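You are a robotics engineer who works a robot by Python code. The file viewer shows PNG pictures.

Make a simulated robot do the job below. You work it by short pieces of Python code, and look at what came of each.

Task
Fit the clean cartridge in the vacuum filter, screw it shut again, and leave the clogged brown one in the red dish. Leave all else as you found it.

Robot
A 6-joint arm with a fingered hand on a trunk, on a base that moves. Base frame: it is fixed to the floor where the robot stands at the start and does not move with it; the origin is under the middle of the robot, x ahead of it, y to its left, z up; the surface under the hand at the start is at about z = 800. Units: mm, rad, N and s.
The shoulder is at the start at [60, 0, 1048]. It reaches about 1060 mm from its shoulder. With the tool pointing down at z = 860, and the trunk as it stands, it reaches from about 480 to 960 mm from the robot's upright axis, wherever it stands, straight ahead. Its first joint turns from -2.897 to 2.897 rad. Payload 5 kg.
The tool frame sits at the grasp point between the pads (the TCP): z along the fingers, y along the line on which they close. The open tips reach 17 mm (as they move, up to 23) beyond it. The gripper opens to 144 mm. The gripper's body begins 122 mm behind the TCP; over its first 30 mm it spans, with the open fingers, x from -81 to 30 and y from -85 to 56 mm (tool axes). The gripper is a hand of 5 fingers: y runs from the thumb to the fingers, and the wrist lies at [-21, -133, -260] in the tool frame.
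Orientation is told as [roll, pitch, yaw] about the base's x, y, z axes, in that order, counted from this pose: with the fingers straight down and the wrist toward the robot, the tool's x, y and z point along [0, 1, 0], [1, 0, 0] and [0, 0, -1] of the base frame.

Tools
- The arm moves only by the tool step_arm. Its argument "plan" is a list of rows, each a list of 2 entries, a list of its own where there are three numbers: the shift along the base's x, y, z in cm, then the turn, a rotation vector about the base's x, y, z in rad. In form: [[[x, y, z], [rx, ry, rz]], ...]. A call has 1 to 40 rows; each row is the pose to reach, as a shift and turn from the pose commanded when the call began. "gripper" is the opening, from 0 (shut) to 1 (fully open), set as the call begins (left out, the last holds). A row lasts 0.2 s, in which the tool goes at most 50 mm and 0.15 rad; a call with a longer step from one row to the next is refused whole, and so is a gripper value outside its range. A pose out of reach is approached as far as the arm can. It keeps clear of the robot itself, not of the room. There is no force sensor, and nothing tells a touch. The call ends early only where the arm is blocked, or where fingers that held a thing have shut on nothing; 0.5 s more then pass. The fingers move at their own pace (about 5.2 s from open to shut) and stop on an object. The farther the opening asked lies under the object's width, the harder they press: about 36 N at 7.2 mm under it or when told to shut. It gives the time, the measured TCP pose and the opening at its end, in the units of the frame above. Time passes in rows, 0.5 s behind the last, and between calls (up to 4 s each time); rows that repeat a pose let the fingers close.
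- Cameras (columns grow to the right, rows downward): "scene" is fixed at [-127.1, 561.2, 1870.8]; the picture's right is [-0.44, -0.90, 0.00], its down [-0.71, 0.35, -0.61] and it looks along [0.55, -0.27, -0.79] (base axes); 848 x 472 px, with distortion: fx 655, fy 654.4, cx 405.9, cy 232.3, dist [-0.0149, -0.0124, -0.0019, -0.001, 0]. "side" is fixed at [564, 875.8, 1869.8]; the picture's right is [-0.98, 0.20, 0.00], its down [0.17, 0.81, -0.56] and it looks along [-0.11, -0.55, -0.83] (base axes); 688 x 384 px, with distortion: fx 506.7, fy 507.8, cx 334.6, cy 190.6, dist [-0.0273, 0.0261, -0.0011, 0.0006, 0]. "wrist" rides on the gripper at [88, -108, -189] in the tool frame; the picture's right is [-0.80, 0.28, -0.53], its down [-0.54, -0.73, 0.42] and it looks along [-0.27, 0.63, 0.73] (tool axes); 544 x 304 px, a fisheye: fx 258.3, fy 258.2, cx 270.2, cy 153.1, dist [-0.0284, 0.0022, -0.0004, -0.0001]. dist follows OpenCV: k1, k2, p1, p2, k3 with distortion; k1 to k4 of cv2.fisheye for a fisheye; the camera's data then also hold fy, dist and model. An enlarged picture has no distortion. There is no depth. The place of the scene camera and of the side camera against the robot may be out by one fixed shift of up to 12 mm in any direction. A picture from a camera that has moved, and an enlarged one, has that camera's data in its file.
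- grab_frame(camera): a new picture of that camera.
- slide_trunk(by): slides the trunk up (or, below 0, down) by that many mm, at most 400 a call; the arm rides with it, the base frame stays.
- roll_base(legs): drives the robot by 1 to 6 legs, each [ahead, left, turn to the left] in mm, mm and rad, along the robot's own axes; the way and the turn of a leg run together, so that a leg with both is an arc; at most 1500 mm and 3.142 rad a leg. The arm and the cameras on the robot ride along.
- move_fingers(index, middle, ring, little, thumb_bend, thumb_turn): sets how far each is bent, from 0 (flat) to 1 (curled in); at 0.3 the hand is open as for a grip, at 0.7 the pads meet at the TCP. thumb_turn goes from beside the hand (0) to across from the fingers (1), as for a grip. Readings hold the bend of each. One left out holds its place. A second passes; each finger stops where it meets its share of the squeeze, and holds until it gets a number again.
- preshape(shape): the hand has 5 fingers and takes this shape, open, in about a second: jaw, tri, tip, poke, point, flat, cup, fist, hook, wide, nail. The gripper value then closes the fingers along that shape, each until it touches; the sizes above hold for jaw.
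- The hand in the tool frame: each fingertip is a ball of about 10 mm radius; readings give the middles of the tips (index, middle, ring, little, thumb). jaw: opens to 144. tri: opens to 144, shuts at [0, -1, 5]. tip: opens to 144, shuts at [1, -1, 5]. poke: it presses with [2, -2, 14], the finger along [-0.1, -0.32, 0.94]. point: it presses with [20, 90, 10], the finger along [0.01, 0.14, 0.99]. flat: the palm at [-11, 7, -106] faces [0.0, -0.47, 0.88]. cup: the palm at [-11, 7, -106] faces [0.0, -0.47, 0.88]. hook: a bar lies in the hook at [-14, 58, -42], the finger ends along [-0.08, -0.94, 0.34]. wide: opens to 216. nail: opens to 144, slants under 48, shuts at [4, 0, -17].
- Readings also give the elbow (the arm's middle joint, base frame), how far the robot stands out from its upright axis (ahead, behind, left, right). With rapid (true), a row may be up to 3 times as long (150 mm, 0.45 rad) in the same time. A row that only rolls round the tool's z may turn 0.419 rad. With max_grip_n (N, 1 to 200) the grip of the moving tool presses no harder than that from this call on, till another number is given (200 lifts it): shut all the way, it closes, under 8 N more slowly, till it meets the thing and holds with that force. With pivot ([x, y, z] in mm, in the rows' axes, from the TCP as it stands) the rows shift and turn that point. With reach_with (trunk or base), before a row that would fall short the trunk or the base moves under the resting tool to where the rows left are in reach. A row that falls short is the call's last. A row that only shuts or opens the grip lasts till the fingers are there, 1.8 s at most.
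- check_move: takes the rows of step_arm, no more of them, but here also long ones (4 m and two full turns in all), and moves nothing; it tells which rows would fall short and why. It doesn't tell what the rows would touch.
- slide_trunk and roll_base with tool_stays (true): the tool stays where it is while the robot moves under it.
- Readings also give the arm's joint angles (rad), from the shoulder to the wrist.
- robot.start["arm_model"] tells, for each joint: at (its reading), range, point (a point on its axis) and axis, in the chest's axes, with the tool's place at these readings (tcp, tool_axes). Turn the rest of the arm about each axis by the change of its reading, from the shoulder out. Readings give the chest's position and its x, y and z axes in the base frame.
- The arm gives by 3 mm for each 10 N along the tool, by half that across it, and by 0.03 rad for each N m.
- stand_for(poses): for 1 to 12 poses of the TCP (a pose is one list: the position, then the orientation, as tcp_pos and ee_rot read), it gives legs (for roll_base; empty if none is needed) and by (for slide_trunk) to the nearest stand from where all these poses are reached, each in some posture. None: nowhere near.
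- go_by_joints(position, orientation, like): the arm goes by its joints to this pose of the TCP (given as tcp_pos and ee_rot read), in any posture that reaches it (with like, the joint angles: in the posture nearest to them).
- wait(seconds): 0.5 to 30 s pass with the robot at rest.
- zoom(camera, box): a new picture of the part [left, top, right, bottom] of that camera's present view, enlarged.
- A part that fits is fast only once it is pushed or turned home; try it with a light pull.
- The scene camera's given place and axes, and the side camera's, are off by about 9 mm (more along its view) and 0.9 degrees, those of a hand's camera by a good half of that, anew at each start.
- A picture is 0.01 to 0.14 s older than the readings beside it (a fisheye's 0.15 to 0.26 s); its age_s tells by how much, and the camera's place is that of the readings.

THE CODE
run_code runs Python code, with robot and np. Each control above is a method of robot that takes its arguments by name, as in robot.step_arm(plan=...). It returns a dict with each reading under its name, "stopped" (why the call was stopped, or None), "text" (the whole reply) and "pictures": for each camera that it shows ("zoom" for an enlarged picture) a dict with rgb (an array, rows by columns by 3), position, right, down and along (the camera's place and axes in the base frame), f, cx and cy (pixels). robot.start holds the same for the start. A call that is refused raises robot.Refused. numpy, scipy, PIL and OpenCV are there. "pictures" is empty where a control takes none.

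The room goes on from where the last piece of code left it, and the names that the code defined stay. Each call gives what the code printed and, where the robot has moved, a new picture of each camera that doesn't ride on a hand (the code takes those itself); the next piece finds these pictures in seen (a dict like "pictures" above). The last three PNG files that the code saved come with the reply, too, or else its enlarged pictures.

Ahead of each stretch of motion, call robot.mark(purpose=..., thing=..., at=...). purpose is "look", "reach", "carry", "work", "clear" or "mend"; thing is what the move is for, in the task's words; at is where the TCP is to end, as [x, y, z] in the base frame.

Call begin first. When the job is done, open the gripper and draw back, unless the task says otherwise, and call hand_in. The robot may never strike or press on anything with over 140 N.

Request:
begin()

```text
The code runs in /workdir/runs/start0.
time: 0.0
tcp_pos: [522.8, -55.1, 1029.1]
ee_rot: [-0.001, 0.001, 0.0]
gripper_width: 143.7
shape: jaw
bend: [0.3, 0.3, 0.3, 0.3, 0.3, 0.97]
fingertips: [[9.2, 81.6, 5.0], [-15.7, 81.5, 6.7], [-38.6, 83.5, -0.2], [-61.0, 80.8, -26.0], [0.0, -83.2, 2.4]]
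joint angles: [0.23, -0.279, 0.0, 2.211, 0.073, 0.686, -0.571]
elbow: [4.0, 15.5, 1400.0]
trunk travel left (down, up): [-457.0, 133.0]
robot x, y, heading: [-1.8, 1.3, -0.002]
stands out: [630.0, 319.0, 319.0, 319.0]
chest position: [-0.1, 0.1, 1047.6]
chest axes: [[1.0, 0.0, -0.0004], [0.0, 1.0, -0.0003], [0.0004, 0.0003, 1.0]]
at 0 s; pictures: scene, side
```

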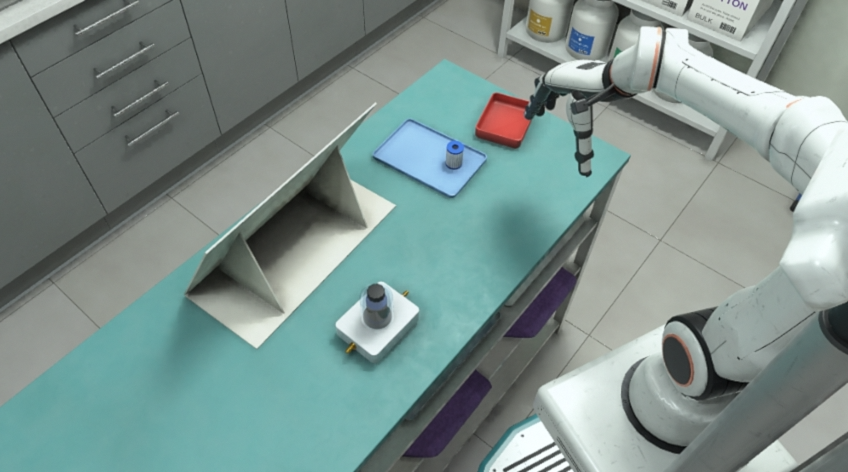

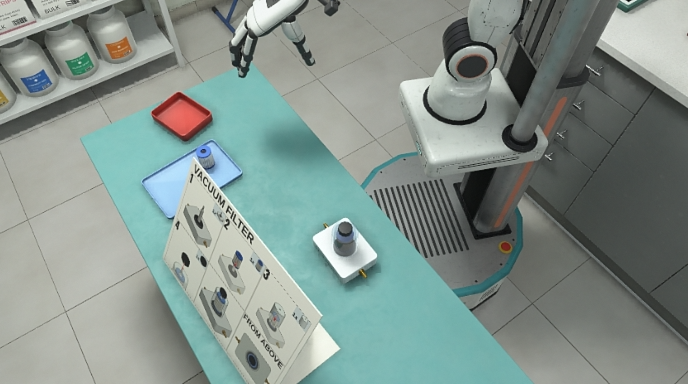

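```python
print(robot.start.keys())
print(robot.start['arm_model'])
from PIL import Image
def sv(p,name):
    Image.fromarray(p['rgb']).save(name)
z=robot.zoom(camera='side',box=[150,150,350,384]); 
print(z['text']); sv(z['pictures']['zoom'],'a.png')
z=robot.zoom(camera='side',box=[300,205,390,290]); sv(z['pictures']['zoom'],'b.png')
z=robot.zoom(camera='scene',box=[325,270,430,370]); sv(z['pictures']['zoom'],'c.png')
print(z['pictures']['zoom'].keys())
```

```text
dict_keys(['stopped', 'text', 'time', 'tcp_pos', 'ee_rot', 'gripper_width', 'shape', 'bend', 'fingertips', 'joint angles', 'elbow', 'trunk travel left (down, up)', 'robot x, y, heading', 'stands out', 'chest position', 'chest axes', 'pictures', 'arm_model'])
{'at': [0.23108, -0.27908, 0.0, 2.21203, 0.07295, 0.68504, -0.57055], 'range': [[-2.86234, 2.86234], [-1.46608, 2.05949], [0.0, 0.0], [0.03491, 2.56563], [-2.86234, 2.86234], [-2.86234, 2.86234], [-3.00197, 3.00197]], 'point': [[59.7, -0.3, -171.4], [59.6, -0.3, 0.3], [31.1, 6.4, 102.3], [1.3, 13.3, 351.1], [134.3, -18.0, 341.2], [388.3, -77.7, 242.5], [430.4, -77.7, 186.6]], 'axis': [[0.0004, 0.0003, -1.0], [0.2291, 0.9734, 0.0004], [0.0, 0.0, 0.0], [0.2291, 0.9734, 0.0004], [0.9104, -0.2141, -0.354], [0.6749, 0.7285, -0.1177], [0.6021, -0.0003, -0.7984]], 'slides': [False, False, False, False, False, False, False], 'tcp': [521.7, -56.5, -17.7], 'tool_axes': [[0.0004, 1.0, 0.0], [1.0, -0.0004, 0.0003], [0.0003, 0.0, -1.0]]}
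1.63 times; it has an f, cx and cy of its own
dict_keys(['position', 'right', 'down', 'along', 'f', 'cx', 'cy', 'age_s', 'rgb'])
at 0 s; pictures: a.png, b.png, c.png
```

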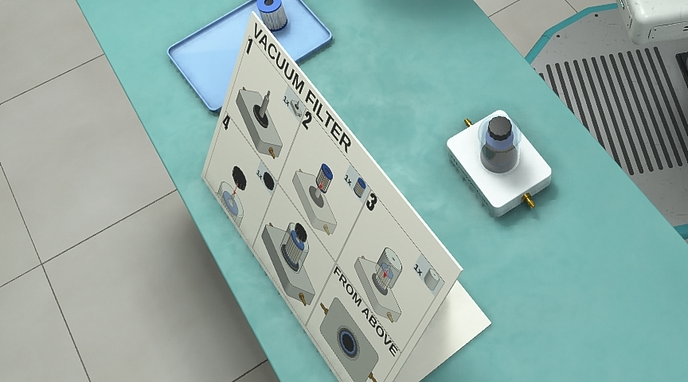

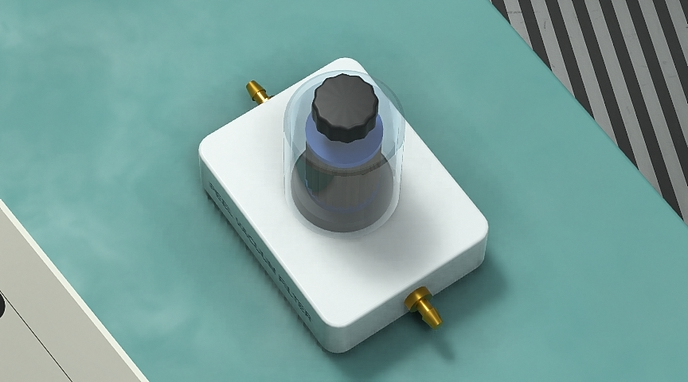

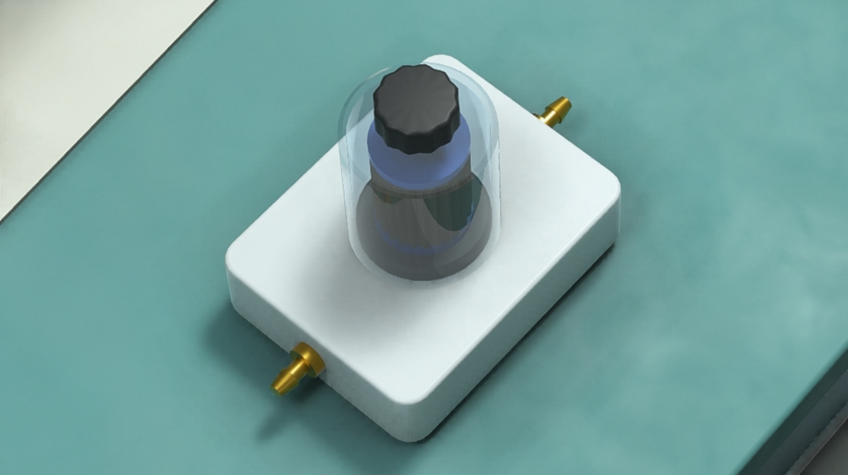

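```python
import cv2
def zoom(cam,box): return robot.zoom(camera=cam,box=box)['pictures']['zoom']
def ray(p,u,v):
    d=np.array(p['along'])+np.array(p['right'])*(u-p['cx'])/p['f']+np.array(p['down'])*(v-p['cy'])/p.get('fy',p['f'])
    return np.array(p['position']),d/np.linalg.norm(d)
def proj(p,X):
    X=np.atleast_2d(np.array(X,float))-np.array(p['position'])
    c=np.stack([X@np.array(p['right']),X@np.array(p['down']),X@np.array(p['along'])],1)
    return np.stack([p['cx']+p['f']*c[:,0]/c[:,2],p['cy']+p.get('fy',p['f'])*c[:,1]/c[:,2]],1)
for k,v in robot.start['pictures'].items(): print(k,{a:b for a,b in v.items() if a!='rgb'})
za=zoom('side',[165,185,275,265]); sv(za,'a.png')
zb=zoom('side',[165,245,275,325]); sv(zb,'b.png')
zc=zoom('side',[195,280,325,384]); sv(zc,'c.png')
print({a:b for a,b in zc.items() if a!='rgb'})
```

```text
scene {'position': array([-127.1,  561.2, 1870.8]), 'right': array([-0.4395, -0.8983,  0.    ]), 'down': array([-0.7092,  0.347 , -0.6137]), 'along': array([ 0.5513, -0.2697, -0.7895]), 'f': 655.0, 'cx': 405.9, 'cy': 232.3, 'fy': 654.4, 'dist': array([-0.0149, -0.0124, -0.0019, -0.001 ,  0.    ]), 'model': 'radial', 'age_s': 0.054}
wrist {'position': array([ 413.7,   30.6, 1214.7]), 'right': array([ 0.2848, -0.7952,  0.5352]), 'down': array([-0.726 , -0.5436, -0.4213]), 'along': array([ 0.626 , -0.2685, -0.7321]), 'f': 258.3, 'cx': 270.2, 'cy': 153.1, 'fy': 258.2, 'dist': array([-0.0284,  0.0022, -0.0004, -0.0001]), 'model': 'fisheye', 'age_s': 0.223}
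side {'position': array([ 564. ,  875.8, 1869.8]), 'right': array([-0.9799,  0.1993,  0.    ]), 'down': array([ 0.1651,  0.8117, -0.5602]), 'along': array([-0.1117, -0.549 , -0.8283]), 'f': 506.7, 'cx': 334.6, 'cy': 190.6, 'fy': 507.8, 'dist': array([-0.0273,  0.0261, -0.0011,  0.0006,  0.    ]), 'model': 'radial', 'age_s': 0.03}
{'position': array([ 564. ,  875.8, 1869.8]), 'right': array([-0.9799,  0.1993,  0.    ]), 'down': array([ 0.1651,  0.8117, -0.5602]), 'along': array([-0.1117, -0.549 , -0.8283]), 'f': 1846.2, 'cx': 617.4, 'cy': -325.8, 'age_s': 0.03}
at 0 s; pictures: a.png, b.png, c.png
```

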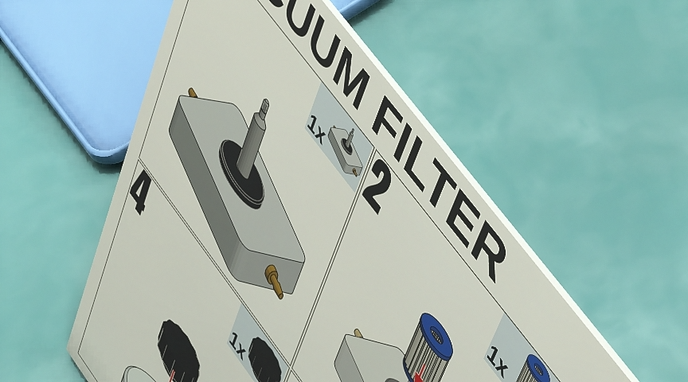

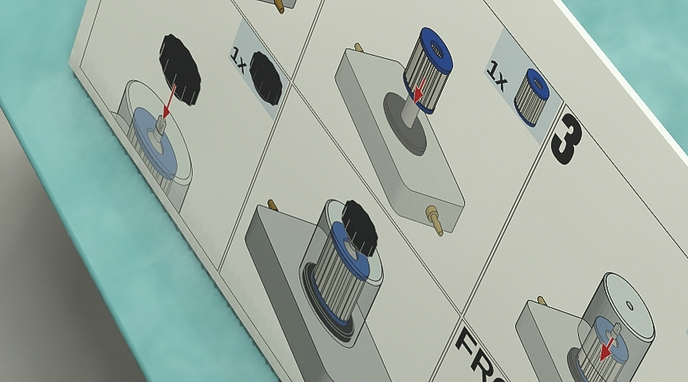

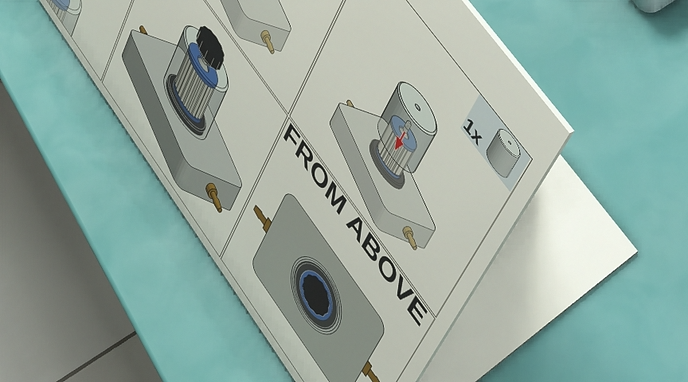

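```python
def up(p,box,s,name):
    im=Image.fromarray(p['rgb']).crop(box); im=im.resize((int(im.width*s),int(im.height*s)),Image.BICUBIC); im.save(name)
zS=zoom('scene',[350,275,402,335]); zD=zoom('side',[322,215,368,262])
sv(zS,'a.png'); sv(zD,'b.png')
print({a:b for a,b in zS.items() if a!='rgb'});print({a:b for a,b in zD.items() if a!='rgb'})
sv(robot.start['pictures']['wrist'],'c.png')
```

```text
{'position': array([-127.1,  561.2, 1870.8]), 'right': array([-0.4395, -0.8983,  0.    ]), 'down': array([-0.7092,  0.347 , -0.6137]), 'along': array([ 0.5513, -0.2697, -0.7895]), 'f': 5173.5, 'cx': 660.2, 'cy': -337.9, 'age_s': 0.054}
{'position': array([ 564. ,  875.8, 1869.8]), 'right': array([-0.9799,  0.1993,  0.    ]), 'down': array([ 0.1651,  0.8117, -0.5602]), 'along': array([-0.1117, -0.549 , -0.8283]), 'f': 4123.1, 'cx': 259.2, 'cy': -198.0, 'age_s': 0.03}
at 0 s; pictures: a.png, b.png, c.png
```

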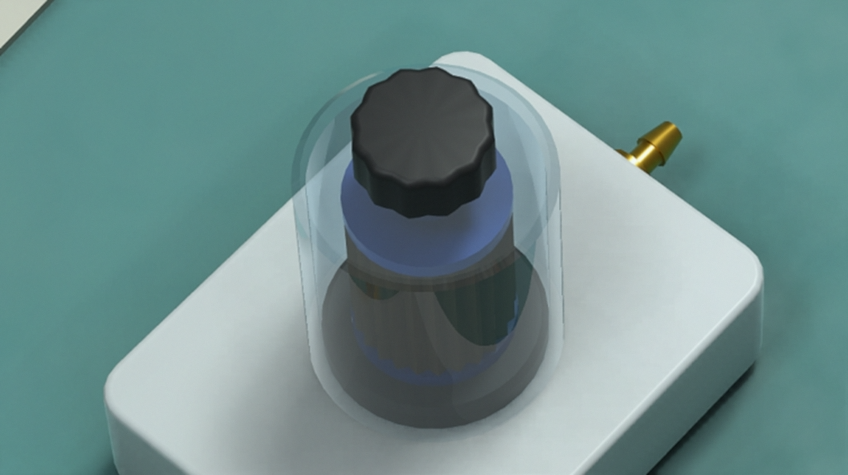

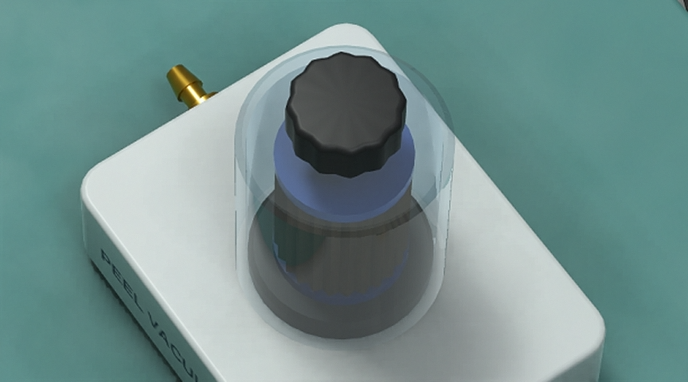

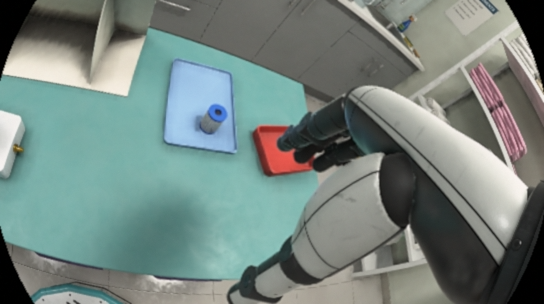

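```python
def info(p): return {a:(np.round(b,4).tolist() if not isinstance(b,str) else b) for a,b in p.items() if a!='rgb'}
cS=zoom('scene',[425,130,485,180]); cD=zoom('side',[180,138,232,175]); cW=zoom('wrist',[185,95,245,140])
sv(cS,'a.png'); sv(cD,'b.png'); sv(cW,'c.png')
for p in (cS,cD,cW): print(info(p))
def tri(obs):
    A=np.zeros((3,3));b=np.zeros(3)
    rs=[ray(p,u,v) for p,u,v in obs]
    for o,d in rs:
        M=np.eye(3)-np.outer(d,d);A+=M;b+=M@o
    X=np.linalg.solve(A,b)
    return X,[float(np.linalg.norm(np.cross(X-o,d))) for o,d in rs]
def onz(p,u,v,z):
    o,d=ray(p,u,v); return o+d*(z-o[2])/d[2]
print(tri([(zS,422.5,126),(zD,346,101)]))
```

```text
{'position': [-127.1, 561.2, 1870.8], 'right': [-0.4395, -0.8983, 0.0], 'down': [-0.7092, 0.347, -0.6137], 'along': [0.5513, -0.2697, -0.7895], 'f': 6224.1, 'cx': -43.0, 'cy': 972.6, 'age_s': 0.054}
{'position': [564.0, 875.8, 1869.8], 'right': [-0.9799, 0.1993, 0.0], 'down': [0.1651, 0.8117, -0.5602], 'along': [-0.1117, -0.549, -0.8283], 'f': 5232.4, 'cx': 1674.8, 'cy': 542.4, 'age_s': 0.03}
{'position': [413.7, 30.6, 1214.7], 'right': [0.2848, -0.7952, 0.5352], 'down': [-0.726, -0.5436, -0.4213], 'along': [0.626, -0.2685, -0.7321], 'f': 2029.4, 'cx': 726.6, 'cy': 566.0, 'age_s': 0.223}
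(array([435.35892743, 345.84618752, 930.87223996]), [4.567622988959641, 4.567622988959613])
at 0 s; pictures: a.png, b.png, c.png
```

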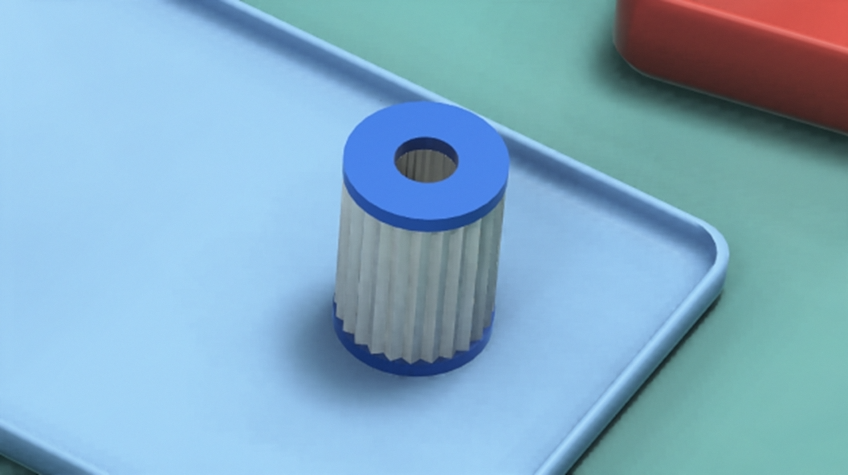

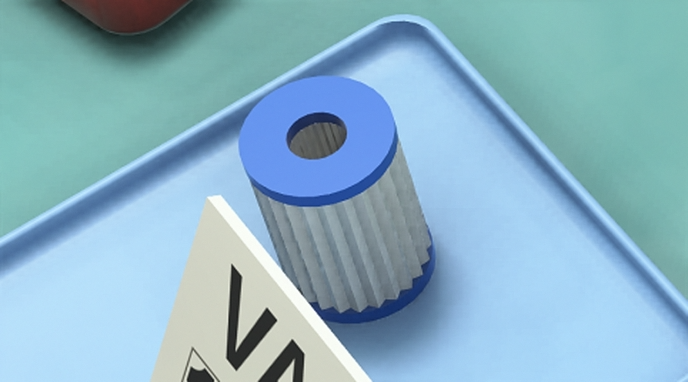

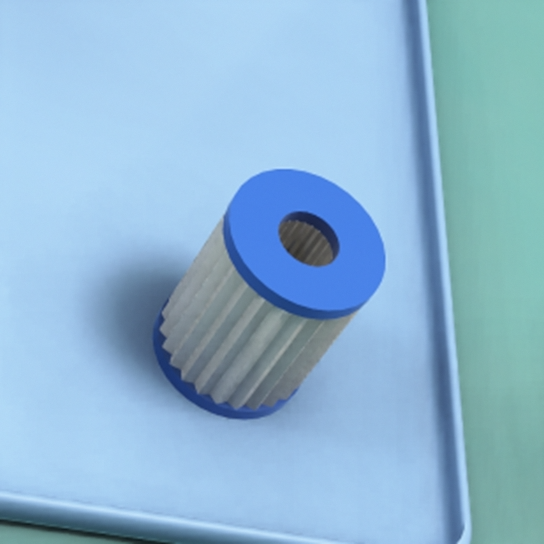

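```python
print(tri([(cS,426,159.5),(cD,317,136)]))
print(tri([(cS,426,159.5),(cD,317,136),(cW,309,239)]))
fS=zoom('scene',[510,65,620,185]); fD=zoom('side',[215,0,345,85]); fW=zoom('wrist',[210,90,400,304])
sv(fS,'a.png'); sv(fD,'b.png'); sv(fW,'c.png')
from scipy.spatial.transform import Rotation as Rot
R0=np.array([[0,1,0],[1,0,0],[0,0,-1.]]).T
def Rtool(rpy): return Rot.from_euler('xyz',rpy).as_matrix()@R0
def tips(r): return np.array(r['tcp_pos'])+np.array(r['fingertips'])@Rtool(r['ee_rot']).T
T=tips(robot.start);print(T)
for p in (fS,fD,fW): print(proj(p,T).round(1))
```

```text
(array([730.87870258,  25.64572229, 870.48761079]), [3.977367391079124, 3.977367391079046])
(array([731.09558095,  22.37356787, 863.85039049]), [7.03835064558584, 2.0676277103116276, 5.486852139146471])
[[ 604.39495     -45.9050046  1024.00920502]
 [ 604.29327495  -70.80669215 1022.3342067 ]
 [ 606.30019685  -93.6997807  1029.25509979]
 [ 603.62602058 -116.0739695  1055.08017397]
 [ 439.5976416   -55.1024     1026.78320239]]
[[262.8 222.9]
 [306.4 210.1]
 [346.5 182.5]
 [398.4 130.6]
 [482.1 441.2]]
[[168.3 348.8]
 [164.5 319.1]
 [154.7 281. ]
 [148.1 215.1]
 [471.6 290.4]]
[[197.4 114.4]
 [231.3 141.5]
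 [271.7 156.2]
 [336.1 162.9]
 [ 98.  464.3]]
at 0 s; pictures: a.png, b.png, c.png
```

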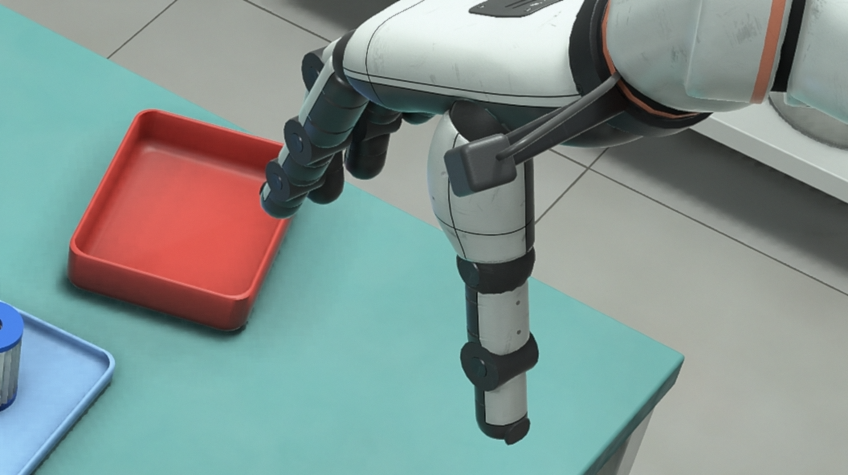

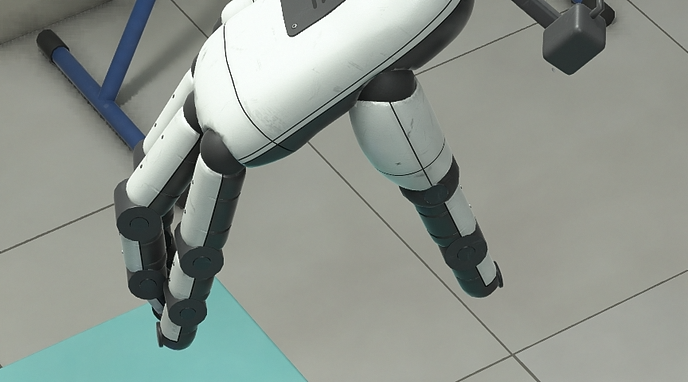

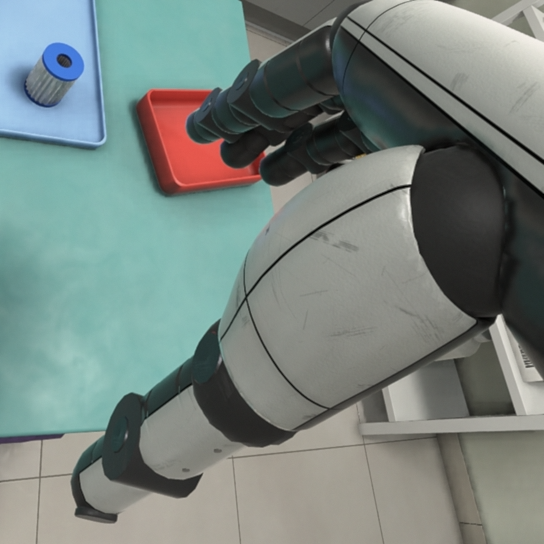

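```python
from PIL import ImageDraw
def patch(cam,u,v,half=14):
    W,H={'scene':(848,472),'side':(688,384),'wrist':(544,304)}[cam]
    hh=H/12/1.0
    u0=min(max(u,hh),W-hh); v0=min(max(v,hh),H-hh)
    p=zoom(cam,[int(u0-hh),int(v0-hh),int(u0+hh),int(v0+hh)])
    h,w=p['rgb'].shape[:2]
    s=h/(2*hh)
    cu=int(w/2+(u-u0)*s); cv=int(h/2+(v-v0)*s)
    x0=min(max(cu-75,0),w-150); y0=min(max(cv-75,0),h-150)
    q=dict(p); q['rgb']=cv2.resize(p['rgb'][y0:y0+150,x0:x0+150],None,fx=2,fy=2,interpolation=cv2.INTER_CUBIC)
    q['f']=p['f']*2; q['cx']=(p['cx']-x0+.5)*2-.5; q['cy']=(p['cy']-y0+.5)*2-.5
    return q
def montage(ps,name,cols=4,S=300):
    rows=(len(ps)+cols-1)//cols
    M=Image.new('RGB',(cols*S,rows*S))
    for i,p in enumerate(ps):
        im=Image.fromarray(p['rgb']); d=ImageDraw.Draw(im); d.text((3,3),str(i),fill=(255,0,255)); d.rectangle([0,0,S-1,S-1],outline=(0,0,0))
        M.paste(im,((i%cols)*S,(i//cols)*S))
    M.save(name)
L=[('scene',628,156),('side',250,63),('scene',445,60),('side',80,139),('wrist',303,83),('scene',395,205),('wrist',127,95),('scene',257,347),('side',340,349),('scene',376,103),('side',195,157),('scene',205,254),('side',322,316),('scene',408,292),('side',326,224),('wrist',21,151)]
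PP=[patch(*l) for l in L]
montage(PP[:8],'a.png'); montage(PP[8:],'b.png')
```

```text
at 0 s; pictures: a.png, b.png
```

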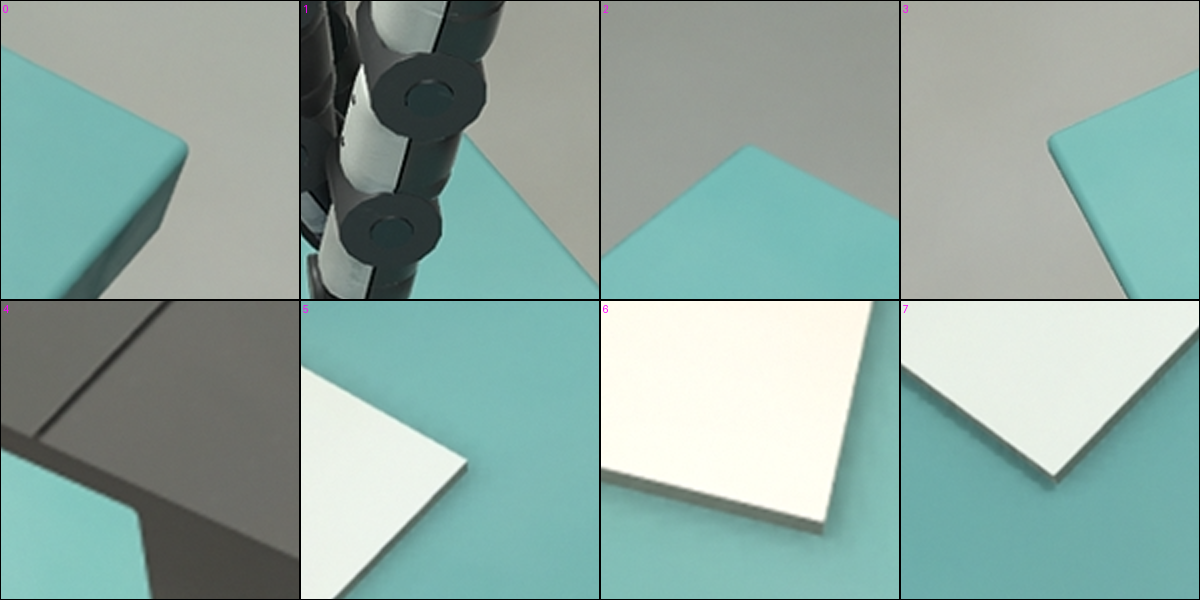

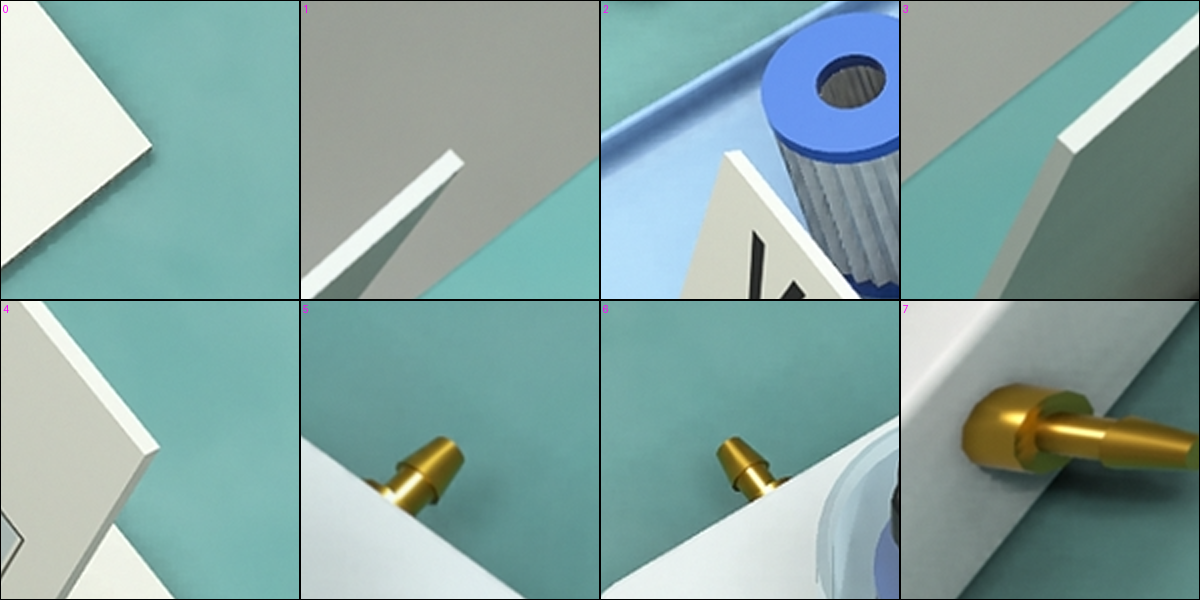

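```python
from scipy.optimize import least_squares
OBS=[]  # name, cam, picture, u, v, sigma(mm)
def camof(p):
    if abs(p['position'][2]-1870.8)<.05 and p['position'][0]<0: return 'scene'
    if abs(p['position'][2]-1869.8)<.05: return 'side'
    return 'wrist'
def add(n,p,u,v,s=0.5): OBS.append((n,camof(p),{a:b for a,b in p.items() if a!='rgb'},u,v,s))
for n,i,u,v,s in [('tf',2,149,145,1.5),('tf',3,149,140,1.5),('tf',4,136,212,1.5),('tn',0,186,146,1.5),('bb1',5,167,161,.5),('bb1',6,225,222,1),('bb2',7,156,177,.5),('bb2',8,152,146,.5),
 ('bt1f',9,150,149,.5),('bt1f',10,124,152,.5),('bt1b',9,164,163,.5),('bt1b',10,139,150,.5),('bt2f',11,157,137,.5),('bt2f',12,147,154,.5),('bt2b',11,173,154,.5),('bt2b',12,160,147,.5),
 ('barb',13,153,148,.7),('barb',14,128,145,.7),('barb',15,298,150,1.5)]: add(n,PP[i],u,v,s)
add('knob',zS,422.5,126);add('knob',zD,346,101)
add('cart',cS,426,159.5);add('cart',cD,317,136);add('cart',cW,309,239,1)
KN={}
for i,n in [(0,'i0'),(1,'m0'),(2,'r0'),(4,'t0')]: KN[n]=(T[i],1.2)
add('i0',fS,280,201,1);add('m0',fS,325,186,1);add('r0',fS,365,162,1);add('t0',fS,500,418,1)
add('i0',fD,178,331,1);add('t0',fD,479,278,1)
add('i0',fW,203,127,1.5);add('m0',fW,236,153,1.5);add('r0',fW,277,169,1.5);add('t0',fW,100,487,1.5)
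CI={'scene':0,'side':1,'wrist':2}
CORR=np.zeros((3,6))
def fix(p,C=None):
    C=CORR if C is None else C
    c=C[CI[camof(p)]]
    Rm=np.array([p['right'],p['down'],p['along']],float).T
    U,_,Vt=np.linalg.svd(Rm);Rm=U@Vt
    q=dict(p); q['position']=np.array(p['position'])+Rm@c[:3]
    R2=Rm@Rot.from_rotvec(c[3:]).as_matrix()
    q['right'],q['down'],q['along']=R2.T
    return q
EXTRA=[lambda P:(P['bb1'][2]-P['bb2'][2])/.3,lambda P:(P['bt1f'][2]-P['bt2f'][2])/.3,lambda P:(P['tf'][2]-P['tn'][2])/.5,lambda P:(P['bb1'][2]-4-P['tf'][2])/1.5,lambda P:(P['tf'][2]-800)/5]
def BA():
    global CORR,PTS
    names=sorted({o[0] for o in OBS})
    x0=[]
    for n in names:
        ob=[(o[2],o[3],o[4]) for o in OBS if o[0]==n]
        x0.append(KN[n][0] if n in KN else (tri(ob)[0] if len(ob)>1 else onz(*ob[0],800)))
    def res(x):
        C=x[:18].reshape(3,6);P=dict(zip(names,x[18:].reshape(-1,3)));r=[]
        for n,c,p,u,v,s in OBS:
            q=fix(p,C);d=(P[n]-q['position'])@q['along']
            r+=list((proj(q,P[n])[0]-[u,v])*d/p['f']/s)
        for n in names:
            if n in KN: r+=list((P[n]-KN[n][0])/KN[n][1])
        r+=[e(P) for e in EXTRA]
        r+=list((C/np.array([[8,8,10,.01,.01,.01]]*2+[[3,3,4,.006,.006,.006]])).ravel())
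        return np.array(r)
    s=least_squares(res,np.r_[CORR.ravel(),np.ravel(x0)],x_scale=np.r_[np.tile([1,1,1,.001,.001,.001],3),np.ones(3*len(names))])
    CORR=s.x[:18].reshape(3,6);PTS=dict(zip(names,s.x[18:].reshape(-1,3)))
    sd=np.sqrt(np.diag(np.linalg.inv(s.jac.T@s.jac)))[18:].reshape(-1,3)
    print(CORR.round(4)); 
    for n,e in zip(names,sd): print(n,PTS[n].round(1),e.round(1),(PTS[n]-KN[n][0]).round(1) if n in KN else '')
    print('res',[(o[0],o[1],np.round(s.fun[2*i:2*i+2],1).tolist()) for i,o in enumerate(OBS) if np.abs(s.fun[2*i:2*i+2]).max()>1.2])
np.set_printoptions(suppress=True,linewidth=150)
BA()
```

```text
[[-7.0151  2.8537 -1.3587 -0.0054 -0.0017  0.0044]
 [-1.5919  3.4604  0.9982 -0.0028 -0.0017 -0.0043]
 [-1.3905 -3.985   1.779   0.0082 -0.003  -0.0035]]
barb [471.  275.7 820.8] [1.8 2.  2.3] 
bb1 [685.6 197.4 802.9] [2.  1.7 2.3] 
bb2 [492.  569.8 802.9] [2.7 3.1 2.3] 
bt1b [ 720.4  214.9 1064.8] [1.9 1.7 1.8] 
bt1f [ 722.5  216.3 1066.6] [1.9 1.7 1.8] 
bt2b [ 527.3  587.5 1065.1] [2.7 3.1 2.1] 
bt2f [ 529.4  588.6 1066.6] [2.7 3.1 1.8] 
cart [736.2  29.1 856.6] [1.8 1.5 2. ] 
i0 [ 604.   -46.2 1024.4] [0.9 0.9 1. ] [-0.4 -0.3  0.4]
knob [437.5 352.6 922.8] [1.9 2.2 1.9] 
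m0 [ 604.3  -71.2 1022.7] [1.  0.9 1. ] [ 0.  -0.4  0.4]
r0 [ 605.8  -93.9 1029. ] [1.  0.9 1. ] [-0.5 -0.2 -0.3]
t0 [ 439.9  -54.9 1026.3] [0.9 0.9 1. ] [ 0.3  0.2 -0.5]
tf [1077.3 -130.9  799. ] [3.7 2.9 2.5] 
tn [ 585.3 -345.3  799. ] [2.8 3.7 2.5] 
res []
at 0 s; pictures: none, as the robot has not moved
```

```python
def circ(c,r,z,n=90):
    a=np.linspace(0,2*np.pi,n);return np.c_[c[0]+r*np.cos(a),c[1]+r*np.sin(a),np.full(n,z)]
def overlay(p,curves,name,s=1.5,fx=True):
    q=fix(p) if fx else p
    im=Image.fromarray(p['rgb']);im=im.resize((int(im.width*s),int(im.height*s)),Image.BICUBIC);d=ImageDraw.Draw(im)
    cols=[(255,0,0),(255,255,0),(0,255,0),(255,0,255),(0,255,255),(255,128,0),(255,255,255)]
    for i,c in enumerate(curves):
        for u,v in (proj(q,c)+.5)*s-.5: d.ellipse([u-.7,v-.7,u+.7,v+.7],fill=cols[i%7])
    im.save(name)
K=PTS['knob'].copy();C=PTS['cart'].copy()
def sc(p,X): q=fix(p);return (np.array(X)-q['position'])@q['along']/p['f']
print('knob d',145*sc(zS,K),'bowl',268*sc(zS,K-[0,0,18]),'cart',166*sc(cS,C),64*sc(cS,C))
def zfront(p,u,v,c,r):
    # height where the ray meets the near side of an upright cylinder
    o,d=ray(fix(p),u,v);w=o[:2]-c[:2];a=d[:2]@d[:2];b=2*w@d[:2];cc=w@w-r*r
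    t=(-b-np.sqrt(b*b-4*a*cc))/(2*a);return (o+t*d)[2]
print('knob bottom',zfront(zS,415,218,K,15.6),'bowl bottom',zfront(zS,437,440,K,29.5),'seat',zfront(zS,437,428,K,26),'old top',zfront(zS,428,268,K,19),'old bottom',zfront(zS,435,386,K,19),'new bottom',zfront(cS,413,376,C,19))
cv=[circ(K,15.7,K[2]),circ(K,15.7,K[2]-15),circ(K,29.5,K[2]-15),circ(K,29.5,836),circ(K,19,888),circ(K,19,836)]
overlay(zS,cv,'a.png');overlay(zD,cv,'b.png',2)
overlay(cS,[circ(C,19,C[2]),circ(C,7.5,C[2]),circ(C,19,802)],'c.png')
```

```text
knob d 31.33486823021418 bowl 58.65475253261281 cart 37.882107564557316 14.60514990440764
knob bottom 910.4468565377634 bowl bottom 837.7589633845887 seat 836.9848866558075 old top 895.3231149216888 old bottom 843.7229687415163 new bottom 804.949842049348
at 0 s; pictures: a.png, b.png, c.png
```

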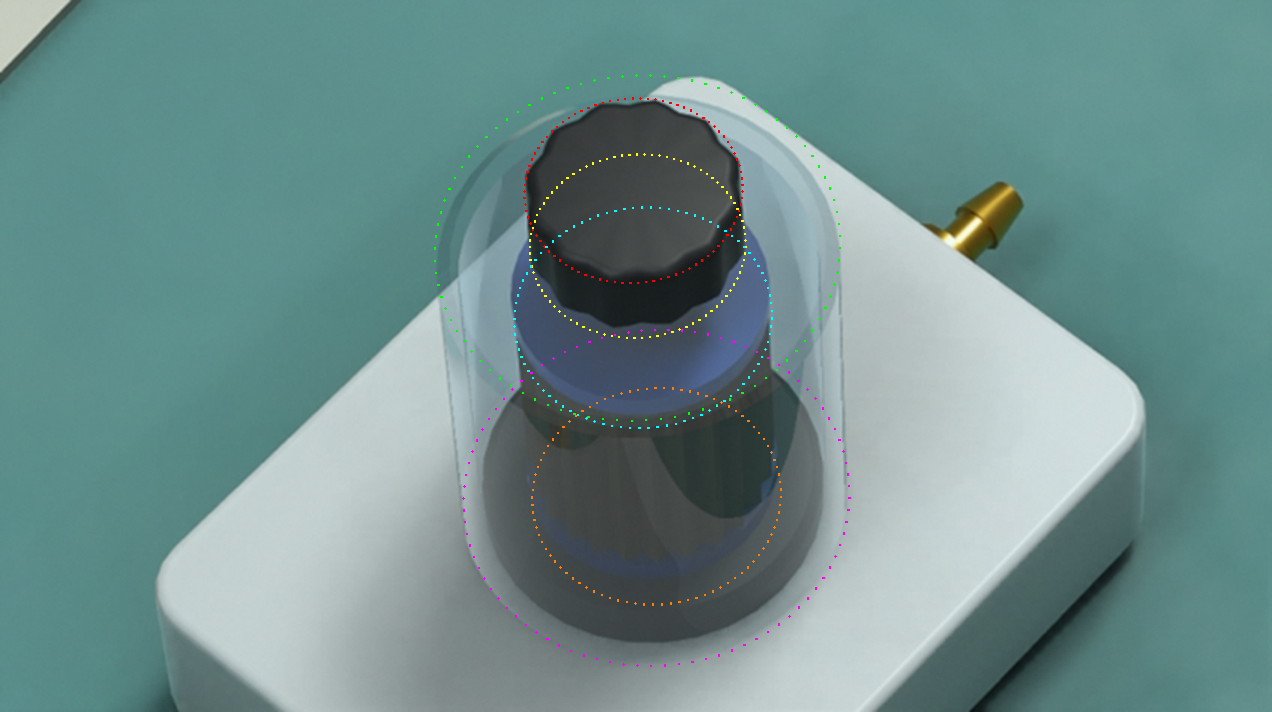

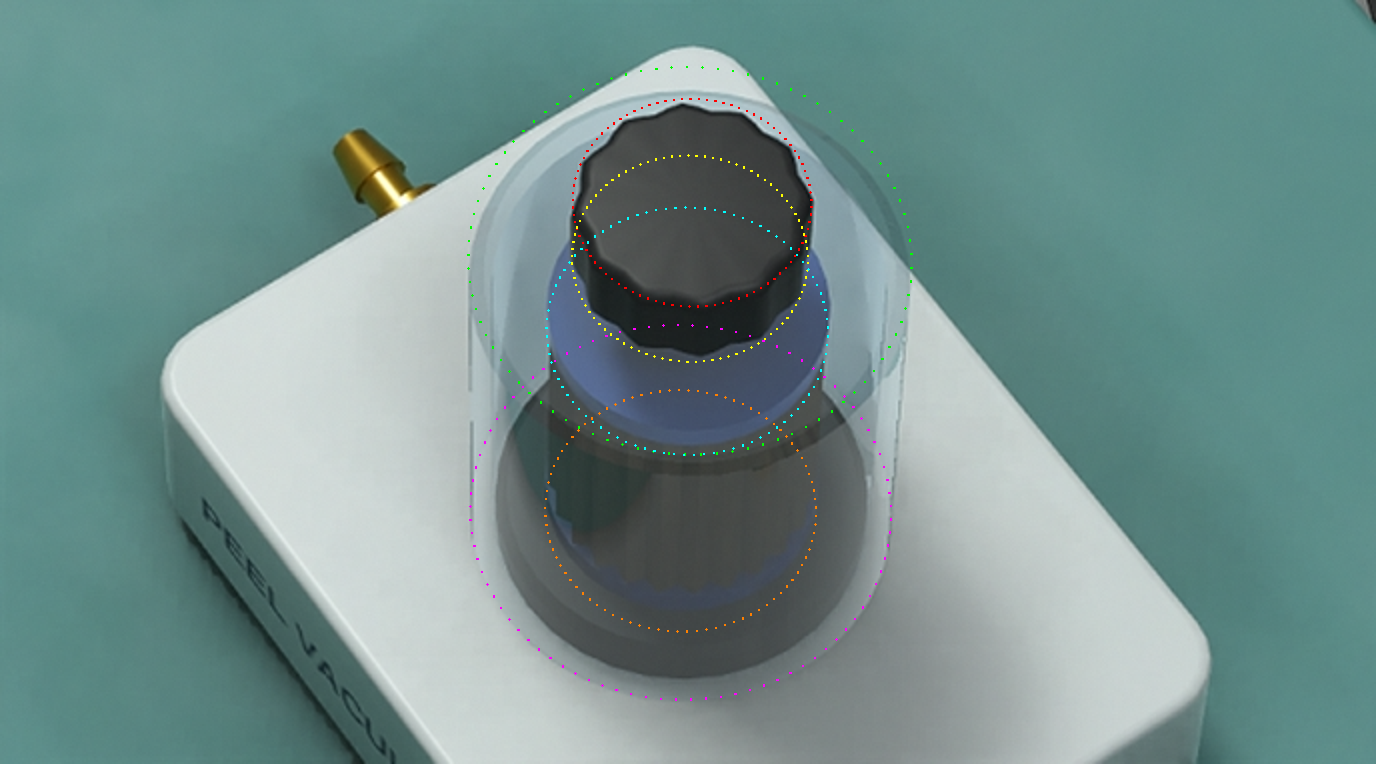

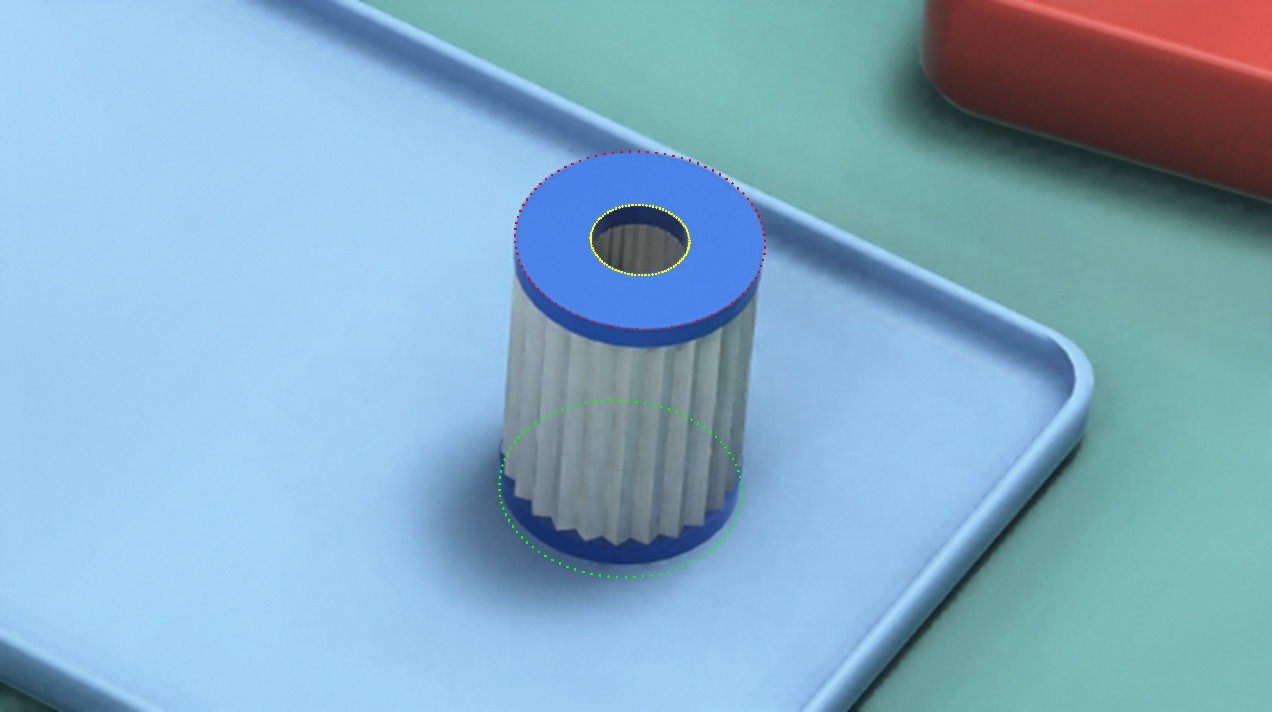

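```python
AM=robot.start['arm_model']
def fk(q,chest=np.array([0,0,1047.6]),cax=np.eye(3)):
    Rm=np.eye(3);t=np.zeros(3);pts=[]
    for i in range(7):
        p=np.array(AM['point'][i]);a=np.array(AM['axis'][i]);pts.append(Rm@p+t)
        if np.linalg.norm(a)==0: continue
        Ri=Rot.from_rotvec(a/np.linalg.norm(a)*(q[i]-AM['at'][i])).as_matrix()
        t=t+Rm@(p-Ri@p);Rm=Rm@Ri
    return cax.T@(Rm@np.array(AM['tcp'])+t)+chest,cax.T@Rm@np.array(AM['tool_axes']).T,np.array(pts)+chest
def ik(P,Rm,q0):
    idx=[0,1,3,4,5,6]
    def f(x):
        q=np.zeros(7);q[idx]=x;p,R_,_=fk(q);return np.r_[p-P,300*Rot.from_matrix(R_@Rm.T).as_rotvec()]
    s=least_squares(f,np.array(q0)[idx]);q=np.zeros(7);q[idx]=s.x;return q,np.linalg.norm(s.fun)
for sgn in (1,-1):
    q=np.array(AM['at']);q[0]-=.7
    for d in range(0,200,15):
        y=np.radians(35+sgn*d);q,e=ik(np.array([K[0],K[1],927]),Rtool([0,0,y]),q)
        pts=fk(q)[2]
        print(35+sgn*d,q.round(2),round(e,1),pts[3].round(),pts[5].round())
print(robot.check_move(plan=[[[(K[0]-522.8)/10,(K[1]+55.1)/10,-5],[0,0,.5]],[[(K[0]-522.8)/10,(K[1]+55.1)/10,-10],[0,0,-.9]],[[(K[0]-522.8)/10,(K[1]+55.1)/10,-10],[0,0,.7]],[[(K[0]-522.8)/10,(K[1]+55.1)/10,-10],[0,0,2.3]]])['text'])
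```

```text
35 [-0.74 -0.02  0.    2.24 -0.37  0.34  0.29] 0.0 [  82.   21. 1402.] [ 340.  259. 1187.]
50 [-0.66 -0.    0.    2.22  0.33  0.37 -0.67] 0.0 [  89.   22. 1402.] [ 368.  237. 1187.]
65 [-0.58  0.04  0.    2.16  0.61  0.56 -1.3 ] 0.0 [ 105.   29. 1400.] [ 400.  223. 1187.]
80 [-0.53  0.11  0.    2.08  0.63  0.78 -1.67] 0.0 [ 127.   39. 1395.] [ 435.  218. 1187.]
95 [-0.5   0.19  0.    1.98  0.54  1.01 -1.95] 0.0 [ 153.   50. 1387.] [ 470.  222. 1187.]
110 [-0.49  0.28  0.    1.86  0.42  1.23 -2.18] 0.0 [ 180.   63. 1377.] [ 503.  235. 1187.]
125 [-0.5   0.37  0.    1.74  0.28  1.44 -2.41] 0.0 [ 204.   78. 1364.] [ 531.  256. 1187.]
140 [-0.52  0.45  0.    1.61  0.12  1.64 -2.63] 0.0 [ 225.   94. 1349.] [ 553.  283. 1187.]
155 [-0.56  0.53  0.    1.5  -0.05  1.83 -2.87] 0.0 [ 240.  112. 1333.] [ 567.  316. 1187.]
170 [-0.6   0.6   0.    1.4  -0.23  2.01 -3.11] 0.0 [ 250.  130. 1319.] [ 573.  350. 1187.]
185 [-0.65  0.65  0.    1.31 -0.42  2.16 -3.37] 0.0 [ 254.  147. 1307.] [ 569.  385. 1187.]
200 [-0.7   0.68  0.    1.26 -0.61  2.28 -3.63] 0.0 [ 252.  162. 1299.] [ 556.  418. 1187.]
215 [-0.75  0.69  0.    1.25 -0.78  2.34 -3.87] 0.0 [ 245.  174. 1296.] [ 535.  447. 1187.]
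230 [-0.81  0.68  0.    1.27 -0.91  2.34 -4.07] 0.0 [ 233.  182. 1300.] [ 507.  468. 1187.]
35 [-0.74 -0.02  0.    2.24 -0.37  0.34  0.29] 0.0 [  82.   21. 1402.] [ 340.  259. 1187.]
20 [-0.84 -0.01  0.    2.22 -0.85  0.51  0.94] 0.0 [  84.   26. 1402.] [ 319.  287. 1187.]
5 [-0.91  0.04  0.    2.17 -1.03  0.74  1.25] 0.0 [  91.   40. 1400.] [ 307.  320. 1187.]
-10 [-0.97  0.1   0.    2.09 -1.09  0.98  1.43] 0.0 [ 102.   62. 1396.] [ 303.  355. 1187.]
-25 [-1.    0.18  0.    1.99 -1.1   1.2   1.55] 0.0 [ 115.   86. 1389.] [ 308.  390. 1187.]
-40 [-1.02  0.27  0.    1.88 -1.1   1.42  1.64] 0.0 [ 129.  112. 1378.] [ 322.  422. 1187.]
-55 [-1.01  0.36  0.    1.75 -1.09  1.62  1.72] 0.0 [ 145.  136. 1365.] [ 344.  450. 1187.]
-70 [-0.99  0.44  0.    1.63 -1.07  1.81  1.79] 0.0 [ 163.  155. 1351.] [ 372.  471. 1187.]
-85 [-0.95  0.52  0.    1.51 -1.06  1.99  1.87] 0.0 [ 181.  171. 1335.] [ 405.  484. 1187.]
-100 [-0.91  0.59  0.    1.41 -1.03  2.14  1.95] 0.0 [ 200.  180. 1321.] [ 440.  488. 1187.]
-115 [-0.86  0.64  0.    1.32 -0.99  2.27  2.06] 0.0 [ 218.  184. 1308.] [ 475.  482. 1187.]
-130 [-0.81  0.68  0.    1.27 -0.91  2.34  2.21] 0.0 [ 233.  182. 1300.] [ 507.  468. 1187.]
-145 [-0.75  0.69  0.    1.25 -0.78  2.34  2.41] 0.0 [ 245.  174. 1296.] [ 535.  447. 1187.]
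-160 [-0.7   0.68  0.    1.26 -0.61  2.28  2.65] 0.0 [ 252.  162. 1299.] [ 556.  418. 1187.]
every row is in reach
fingertips at the last pose, as now bent (base frame): [[376.0, 406.0, 925.0], [394.0, 423.0, 924.0], [411.0, 439.0, 930.0], [429.0, 452.0, 956.0], [492.0, 290.0, 927.0]]
at 0 s; pictures: scene, side
```

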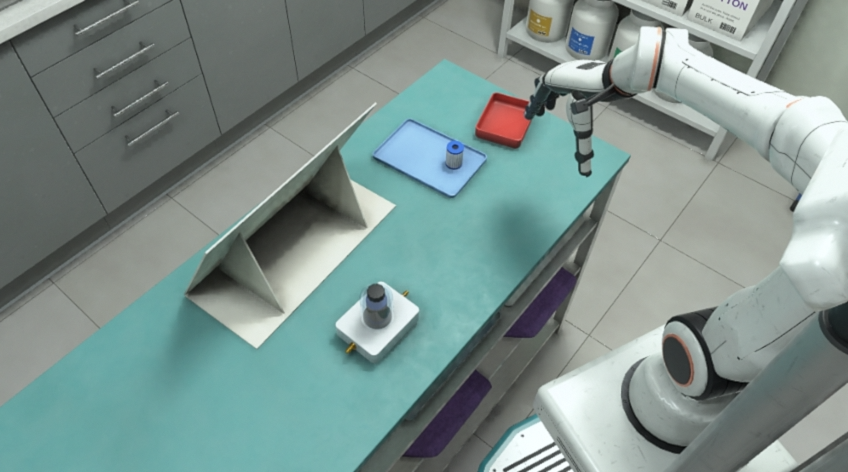

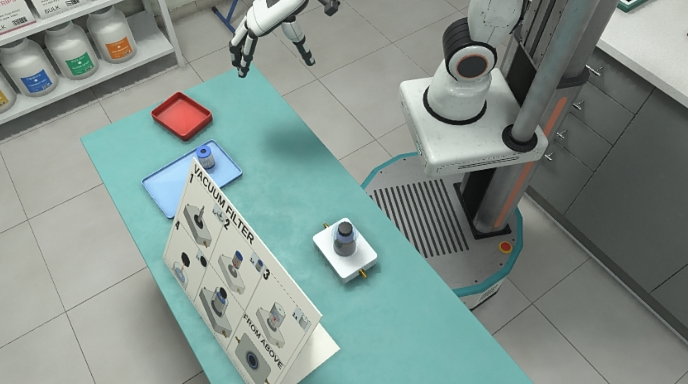

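```python
CMD={'p':np.array([522.3,-55.6,1029.4]),'R':Rot.identity()}
LOG=[]
def show(r):
    print('t',r['time'],'stop',r['stopped'],'tcp',r['tcp_pos'],'rot',r['ee_rot'],'w',r['gripper_width'],'cmd',CMD['p'].round(1),CMD['R'].as_euler('xyz').round(3),'d',(np.array(r['tcp_pos'])-CMD['p']).round(1))
    print('  tips',r['fingertips'],'bend',r['bend'],'q',r['joint angles'],'chest',r['chest position'])
def rows(poses,**kw):
    global last
    plan=[[((np.array(p)-CMD['p'])/10).tolist(),(Rr*CMD['R'].inv()).as_rotvec().tolist()] for p,Rr in poses]
    r=robot.step_arm(plan=plan,**kw)
    CMD['p']=np.array(poses[-1][0],float);CMD['R']=poses[-1][1]
    last=r;LOG.append((CMD['p'].copy(),CMD['R'],{k:v for k,v in r.items() if k!='pictures'}));show(r)
    if r['stopped']: print(r['text'])
    return r
def Y(d): return Rot.from_euler('z',d,degrees=True)
def path(wps,Rend=None,v=38,w=.12,blend=25,rspan=(0,1),nmin=2):
    P=[CMD['p'].copy()]+[np.array(a,float) for a in wps]
    pts=[P[0]]
    for i in range(1,len(P)-1):
        a,b,c=P[i-1:i+2];la=np.linalg.norm(b-a);lc=np.linalg.norm(c-b)
        s=b+(a-b)*min(blend/la,.5);e=b+(c-b)*min(blend/lc,.5)
        for t in np.linspace(0,1,12): pts.append((1-t)**2*s+2*t*(1-t)*b+t*t*e)
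    pts.append(P[-1]);pts=np.array(pts)
    S=np.r_[0,np.cumsum(np.linalg.norm(np.diff(pts,axis=0),axis=1))]
    Rend=CMD['R'] if Rend is None else Rend
    rv=(Rend*CMD['R'].inv()).as_rotvec()
    n=max(nmin,int(np.ceil(max(S[-1]/v,np.linalg.norm(rv)/w/(rspan[1]-rspan[0]))*1.34)))
    tt=np.linspace(0,1,401);vel=np.minimum(1,np.minimum(tt,1-tt)/.25);ss=np.cumsum(vel);ss/=ss[-1]
    out=[]
    for k in range(1,n+1):
        s=np.interp(k/n,tt,ss);p=np.array([np.interp(s*S[-1],S,pts[:,j]) for j in range(3)]) if S[-1]>0 else P[-1]
        f=np.clip((s-rspan[0])/(rspan[1]-rspan[0]),0,1)
        out.append((p,Rot.from_rotvec(rv*f)*CMD['R']))
    return out
robot.mark(purpose='reach',thing='black knob of the vacuum filter',at=[437.5,352.6,928])
r=robot.preshape(shape='tri');show(r)
r=rows(path([[447,310,995]],Y(-30)),gripper=0.40)
print(r['text']); print(r['pictures'].keys())
w=robot.grab_frame(camera='wrist')['pictures']['wrist'];sv(w,'a.png');print(info(w))
```

```text
t 0.9 stop None tcp [522.6, -55.2, 1029.3] rot [-0.002, 0.001, -0.002] w 143.3 cmd [ 522.3  -55.6 1029.4] [0. 0. 0.] d [ 0.3  0.4 -0.1]
  tips [[13.4, 81.4, 4.5], [-12.8, 82.4, 6.2], [-36.7, -9.8, -75.8], [-52.0, -12.5, -79.6], [0.0, -83.2, 2.4]] bend [0.3, 0.3, 0.94, 0.92, 0.31, 0.97] q [0.23, -0.279, 0.0, 2.213, 0.072, 0.684, -0.567] chest [-0.2, 0.1, 1047.6]
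t 4.7 stop None tcp [447.8, 308.3, 994.7] rot [-0.003, -0.003, -0.522] w 57.4 cmd [447. 310. 995.] [ 0.     0.    -0.524] d [ 0.8 -1.7 -0.3]
  tips [[12.2, 39.3, 5.2], [-12.8, 39.4, 6.3], [-36.3, -9.9, -79.2], [-51.5, -10.6, -87.9], [0.0, -40.3, 3.9]] bend [0.54, 0.54, 0.95, 0.96, 0.55, 1.0] q [-0.937, 0.044, 0.0, 1.979, -1.101, 1.358, 1.389] chest [1.1, 2.4, 1048.3]
time: 4.7
tcp_pos: [447.8, 308.3, 994.7]
ee_rot: [-0.003, -0.003, -0.522]
gripper_width: 57.4
shape: tri
bend: [0.54, 0.54, 0.95, 0.96, 0.55, 1.0]
fingertips: [[12.2, 39.3, 5.2], [-12.8, 39.4, 6.3], [-36.3, -9.9, -79.2], [-51.5, -10.6, -87.9], [0.0, -40.3, 3.9]]
joint angles: [-0.937, 0.044, 0.0, 1.979, -1.101, 1.358, 1.389]
elbow: [91.7, 44.6, 1398.3]
joints allow a turn about the tool's z of: [2.618, -0.873]
trunk travel left (down, up): [-457.0, 133.0]
robot x, y, heading: [-1.8, 1.3, -0.002]
stands out: [526.0, 319.0, 466.0, 319.0]
chest position: [1.1, 2.4, 1048.3]
chest axes: [[1.0, 0.0, -0.0003], [0.0, 1.0, -0.0012], [0.0003, 0.0012, 1.0]]
dict_keys([])
{'position': [397.9, 437.8, 1181.4], 'right': [-0.1513, -0.8291, 0.5382], 'down': [-0.8992, -0.1107, -0.4232], 'along': [0.4105, -0.5481, -0.7288], 'f': 258.3, 'cx': 270.2, 'cy': 153.1, 'fy': 258.2, 'dist': [-0.0284, 0.0022, -0.0004, -0.0001], 'model': 'fisheye', 'age_s': 0.253}
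at 5 s; pictures: scene, side, a.png
```

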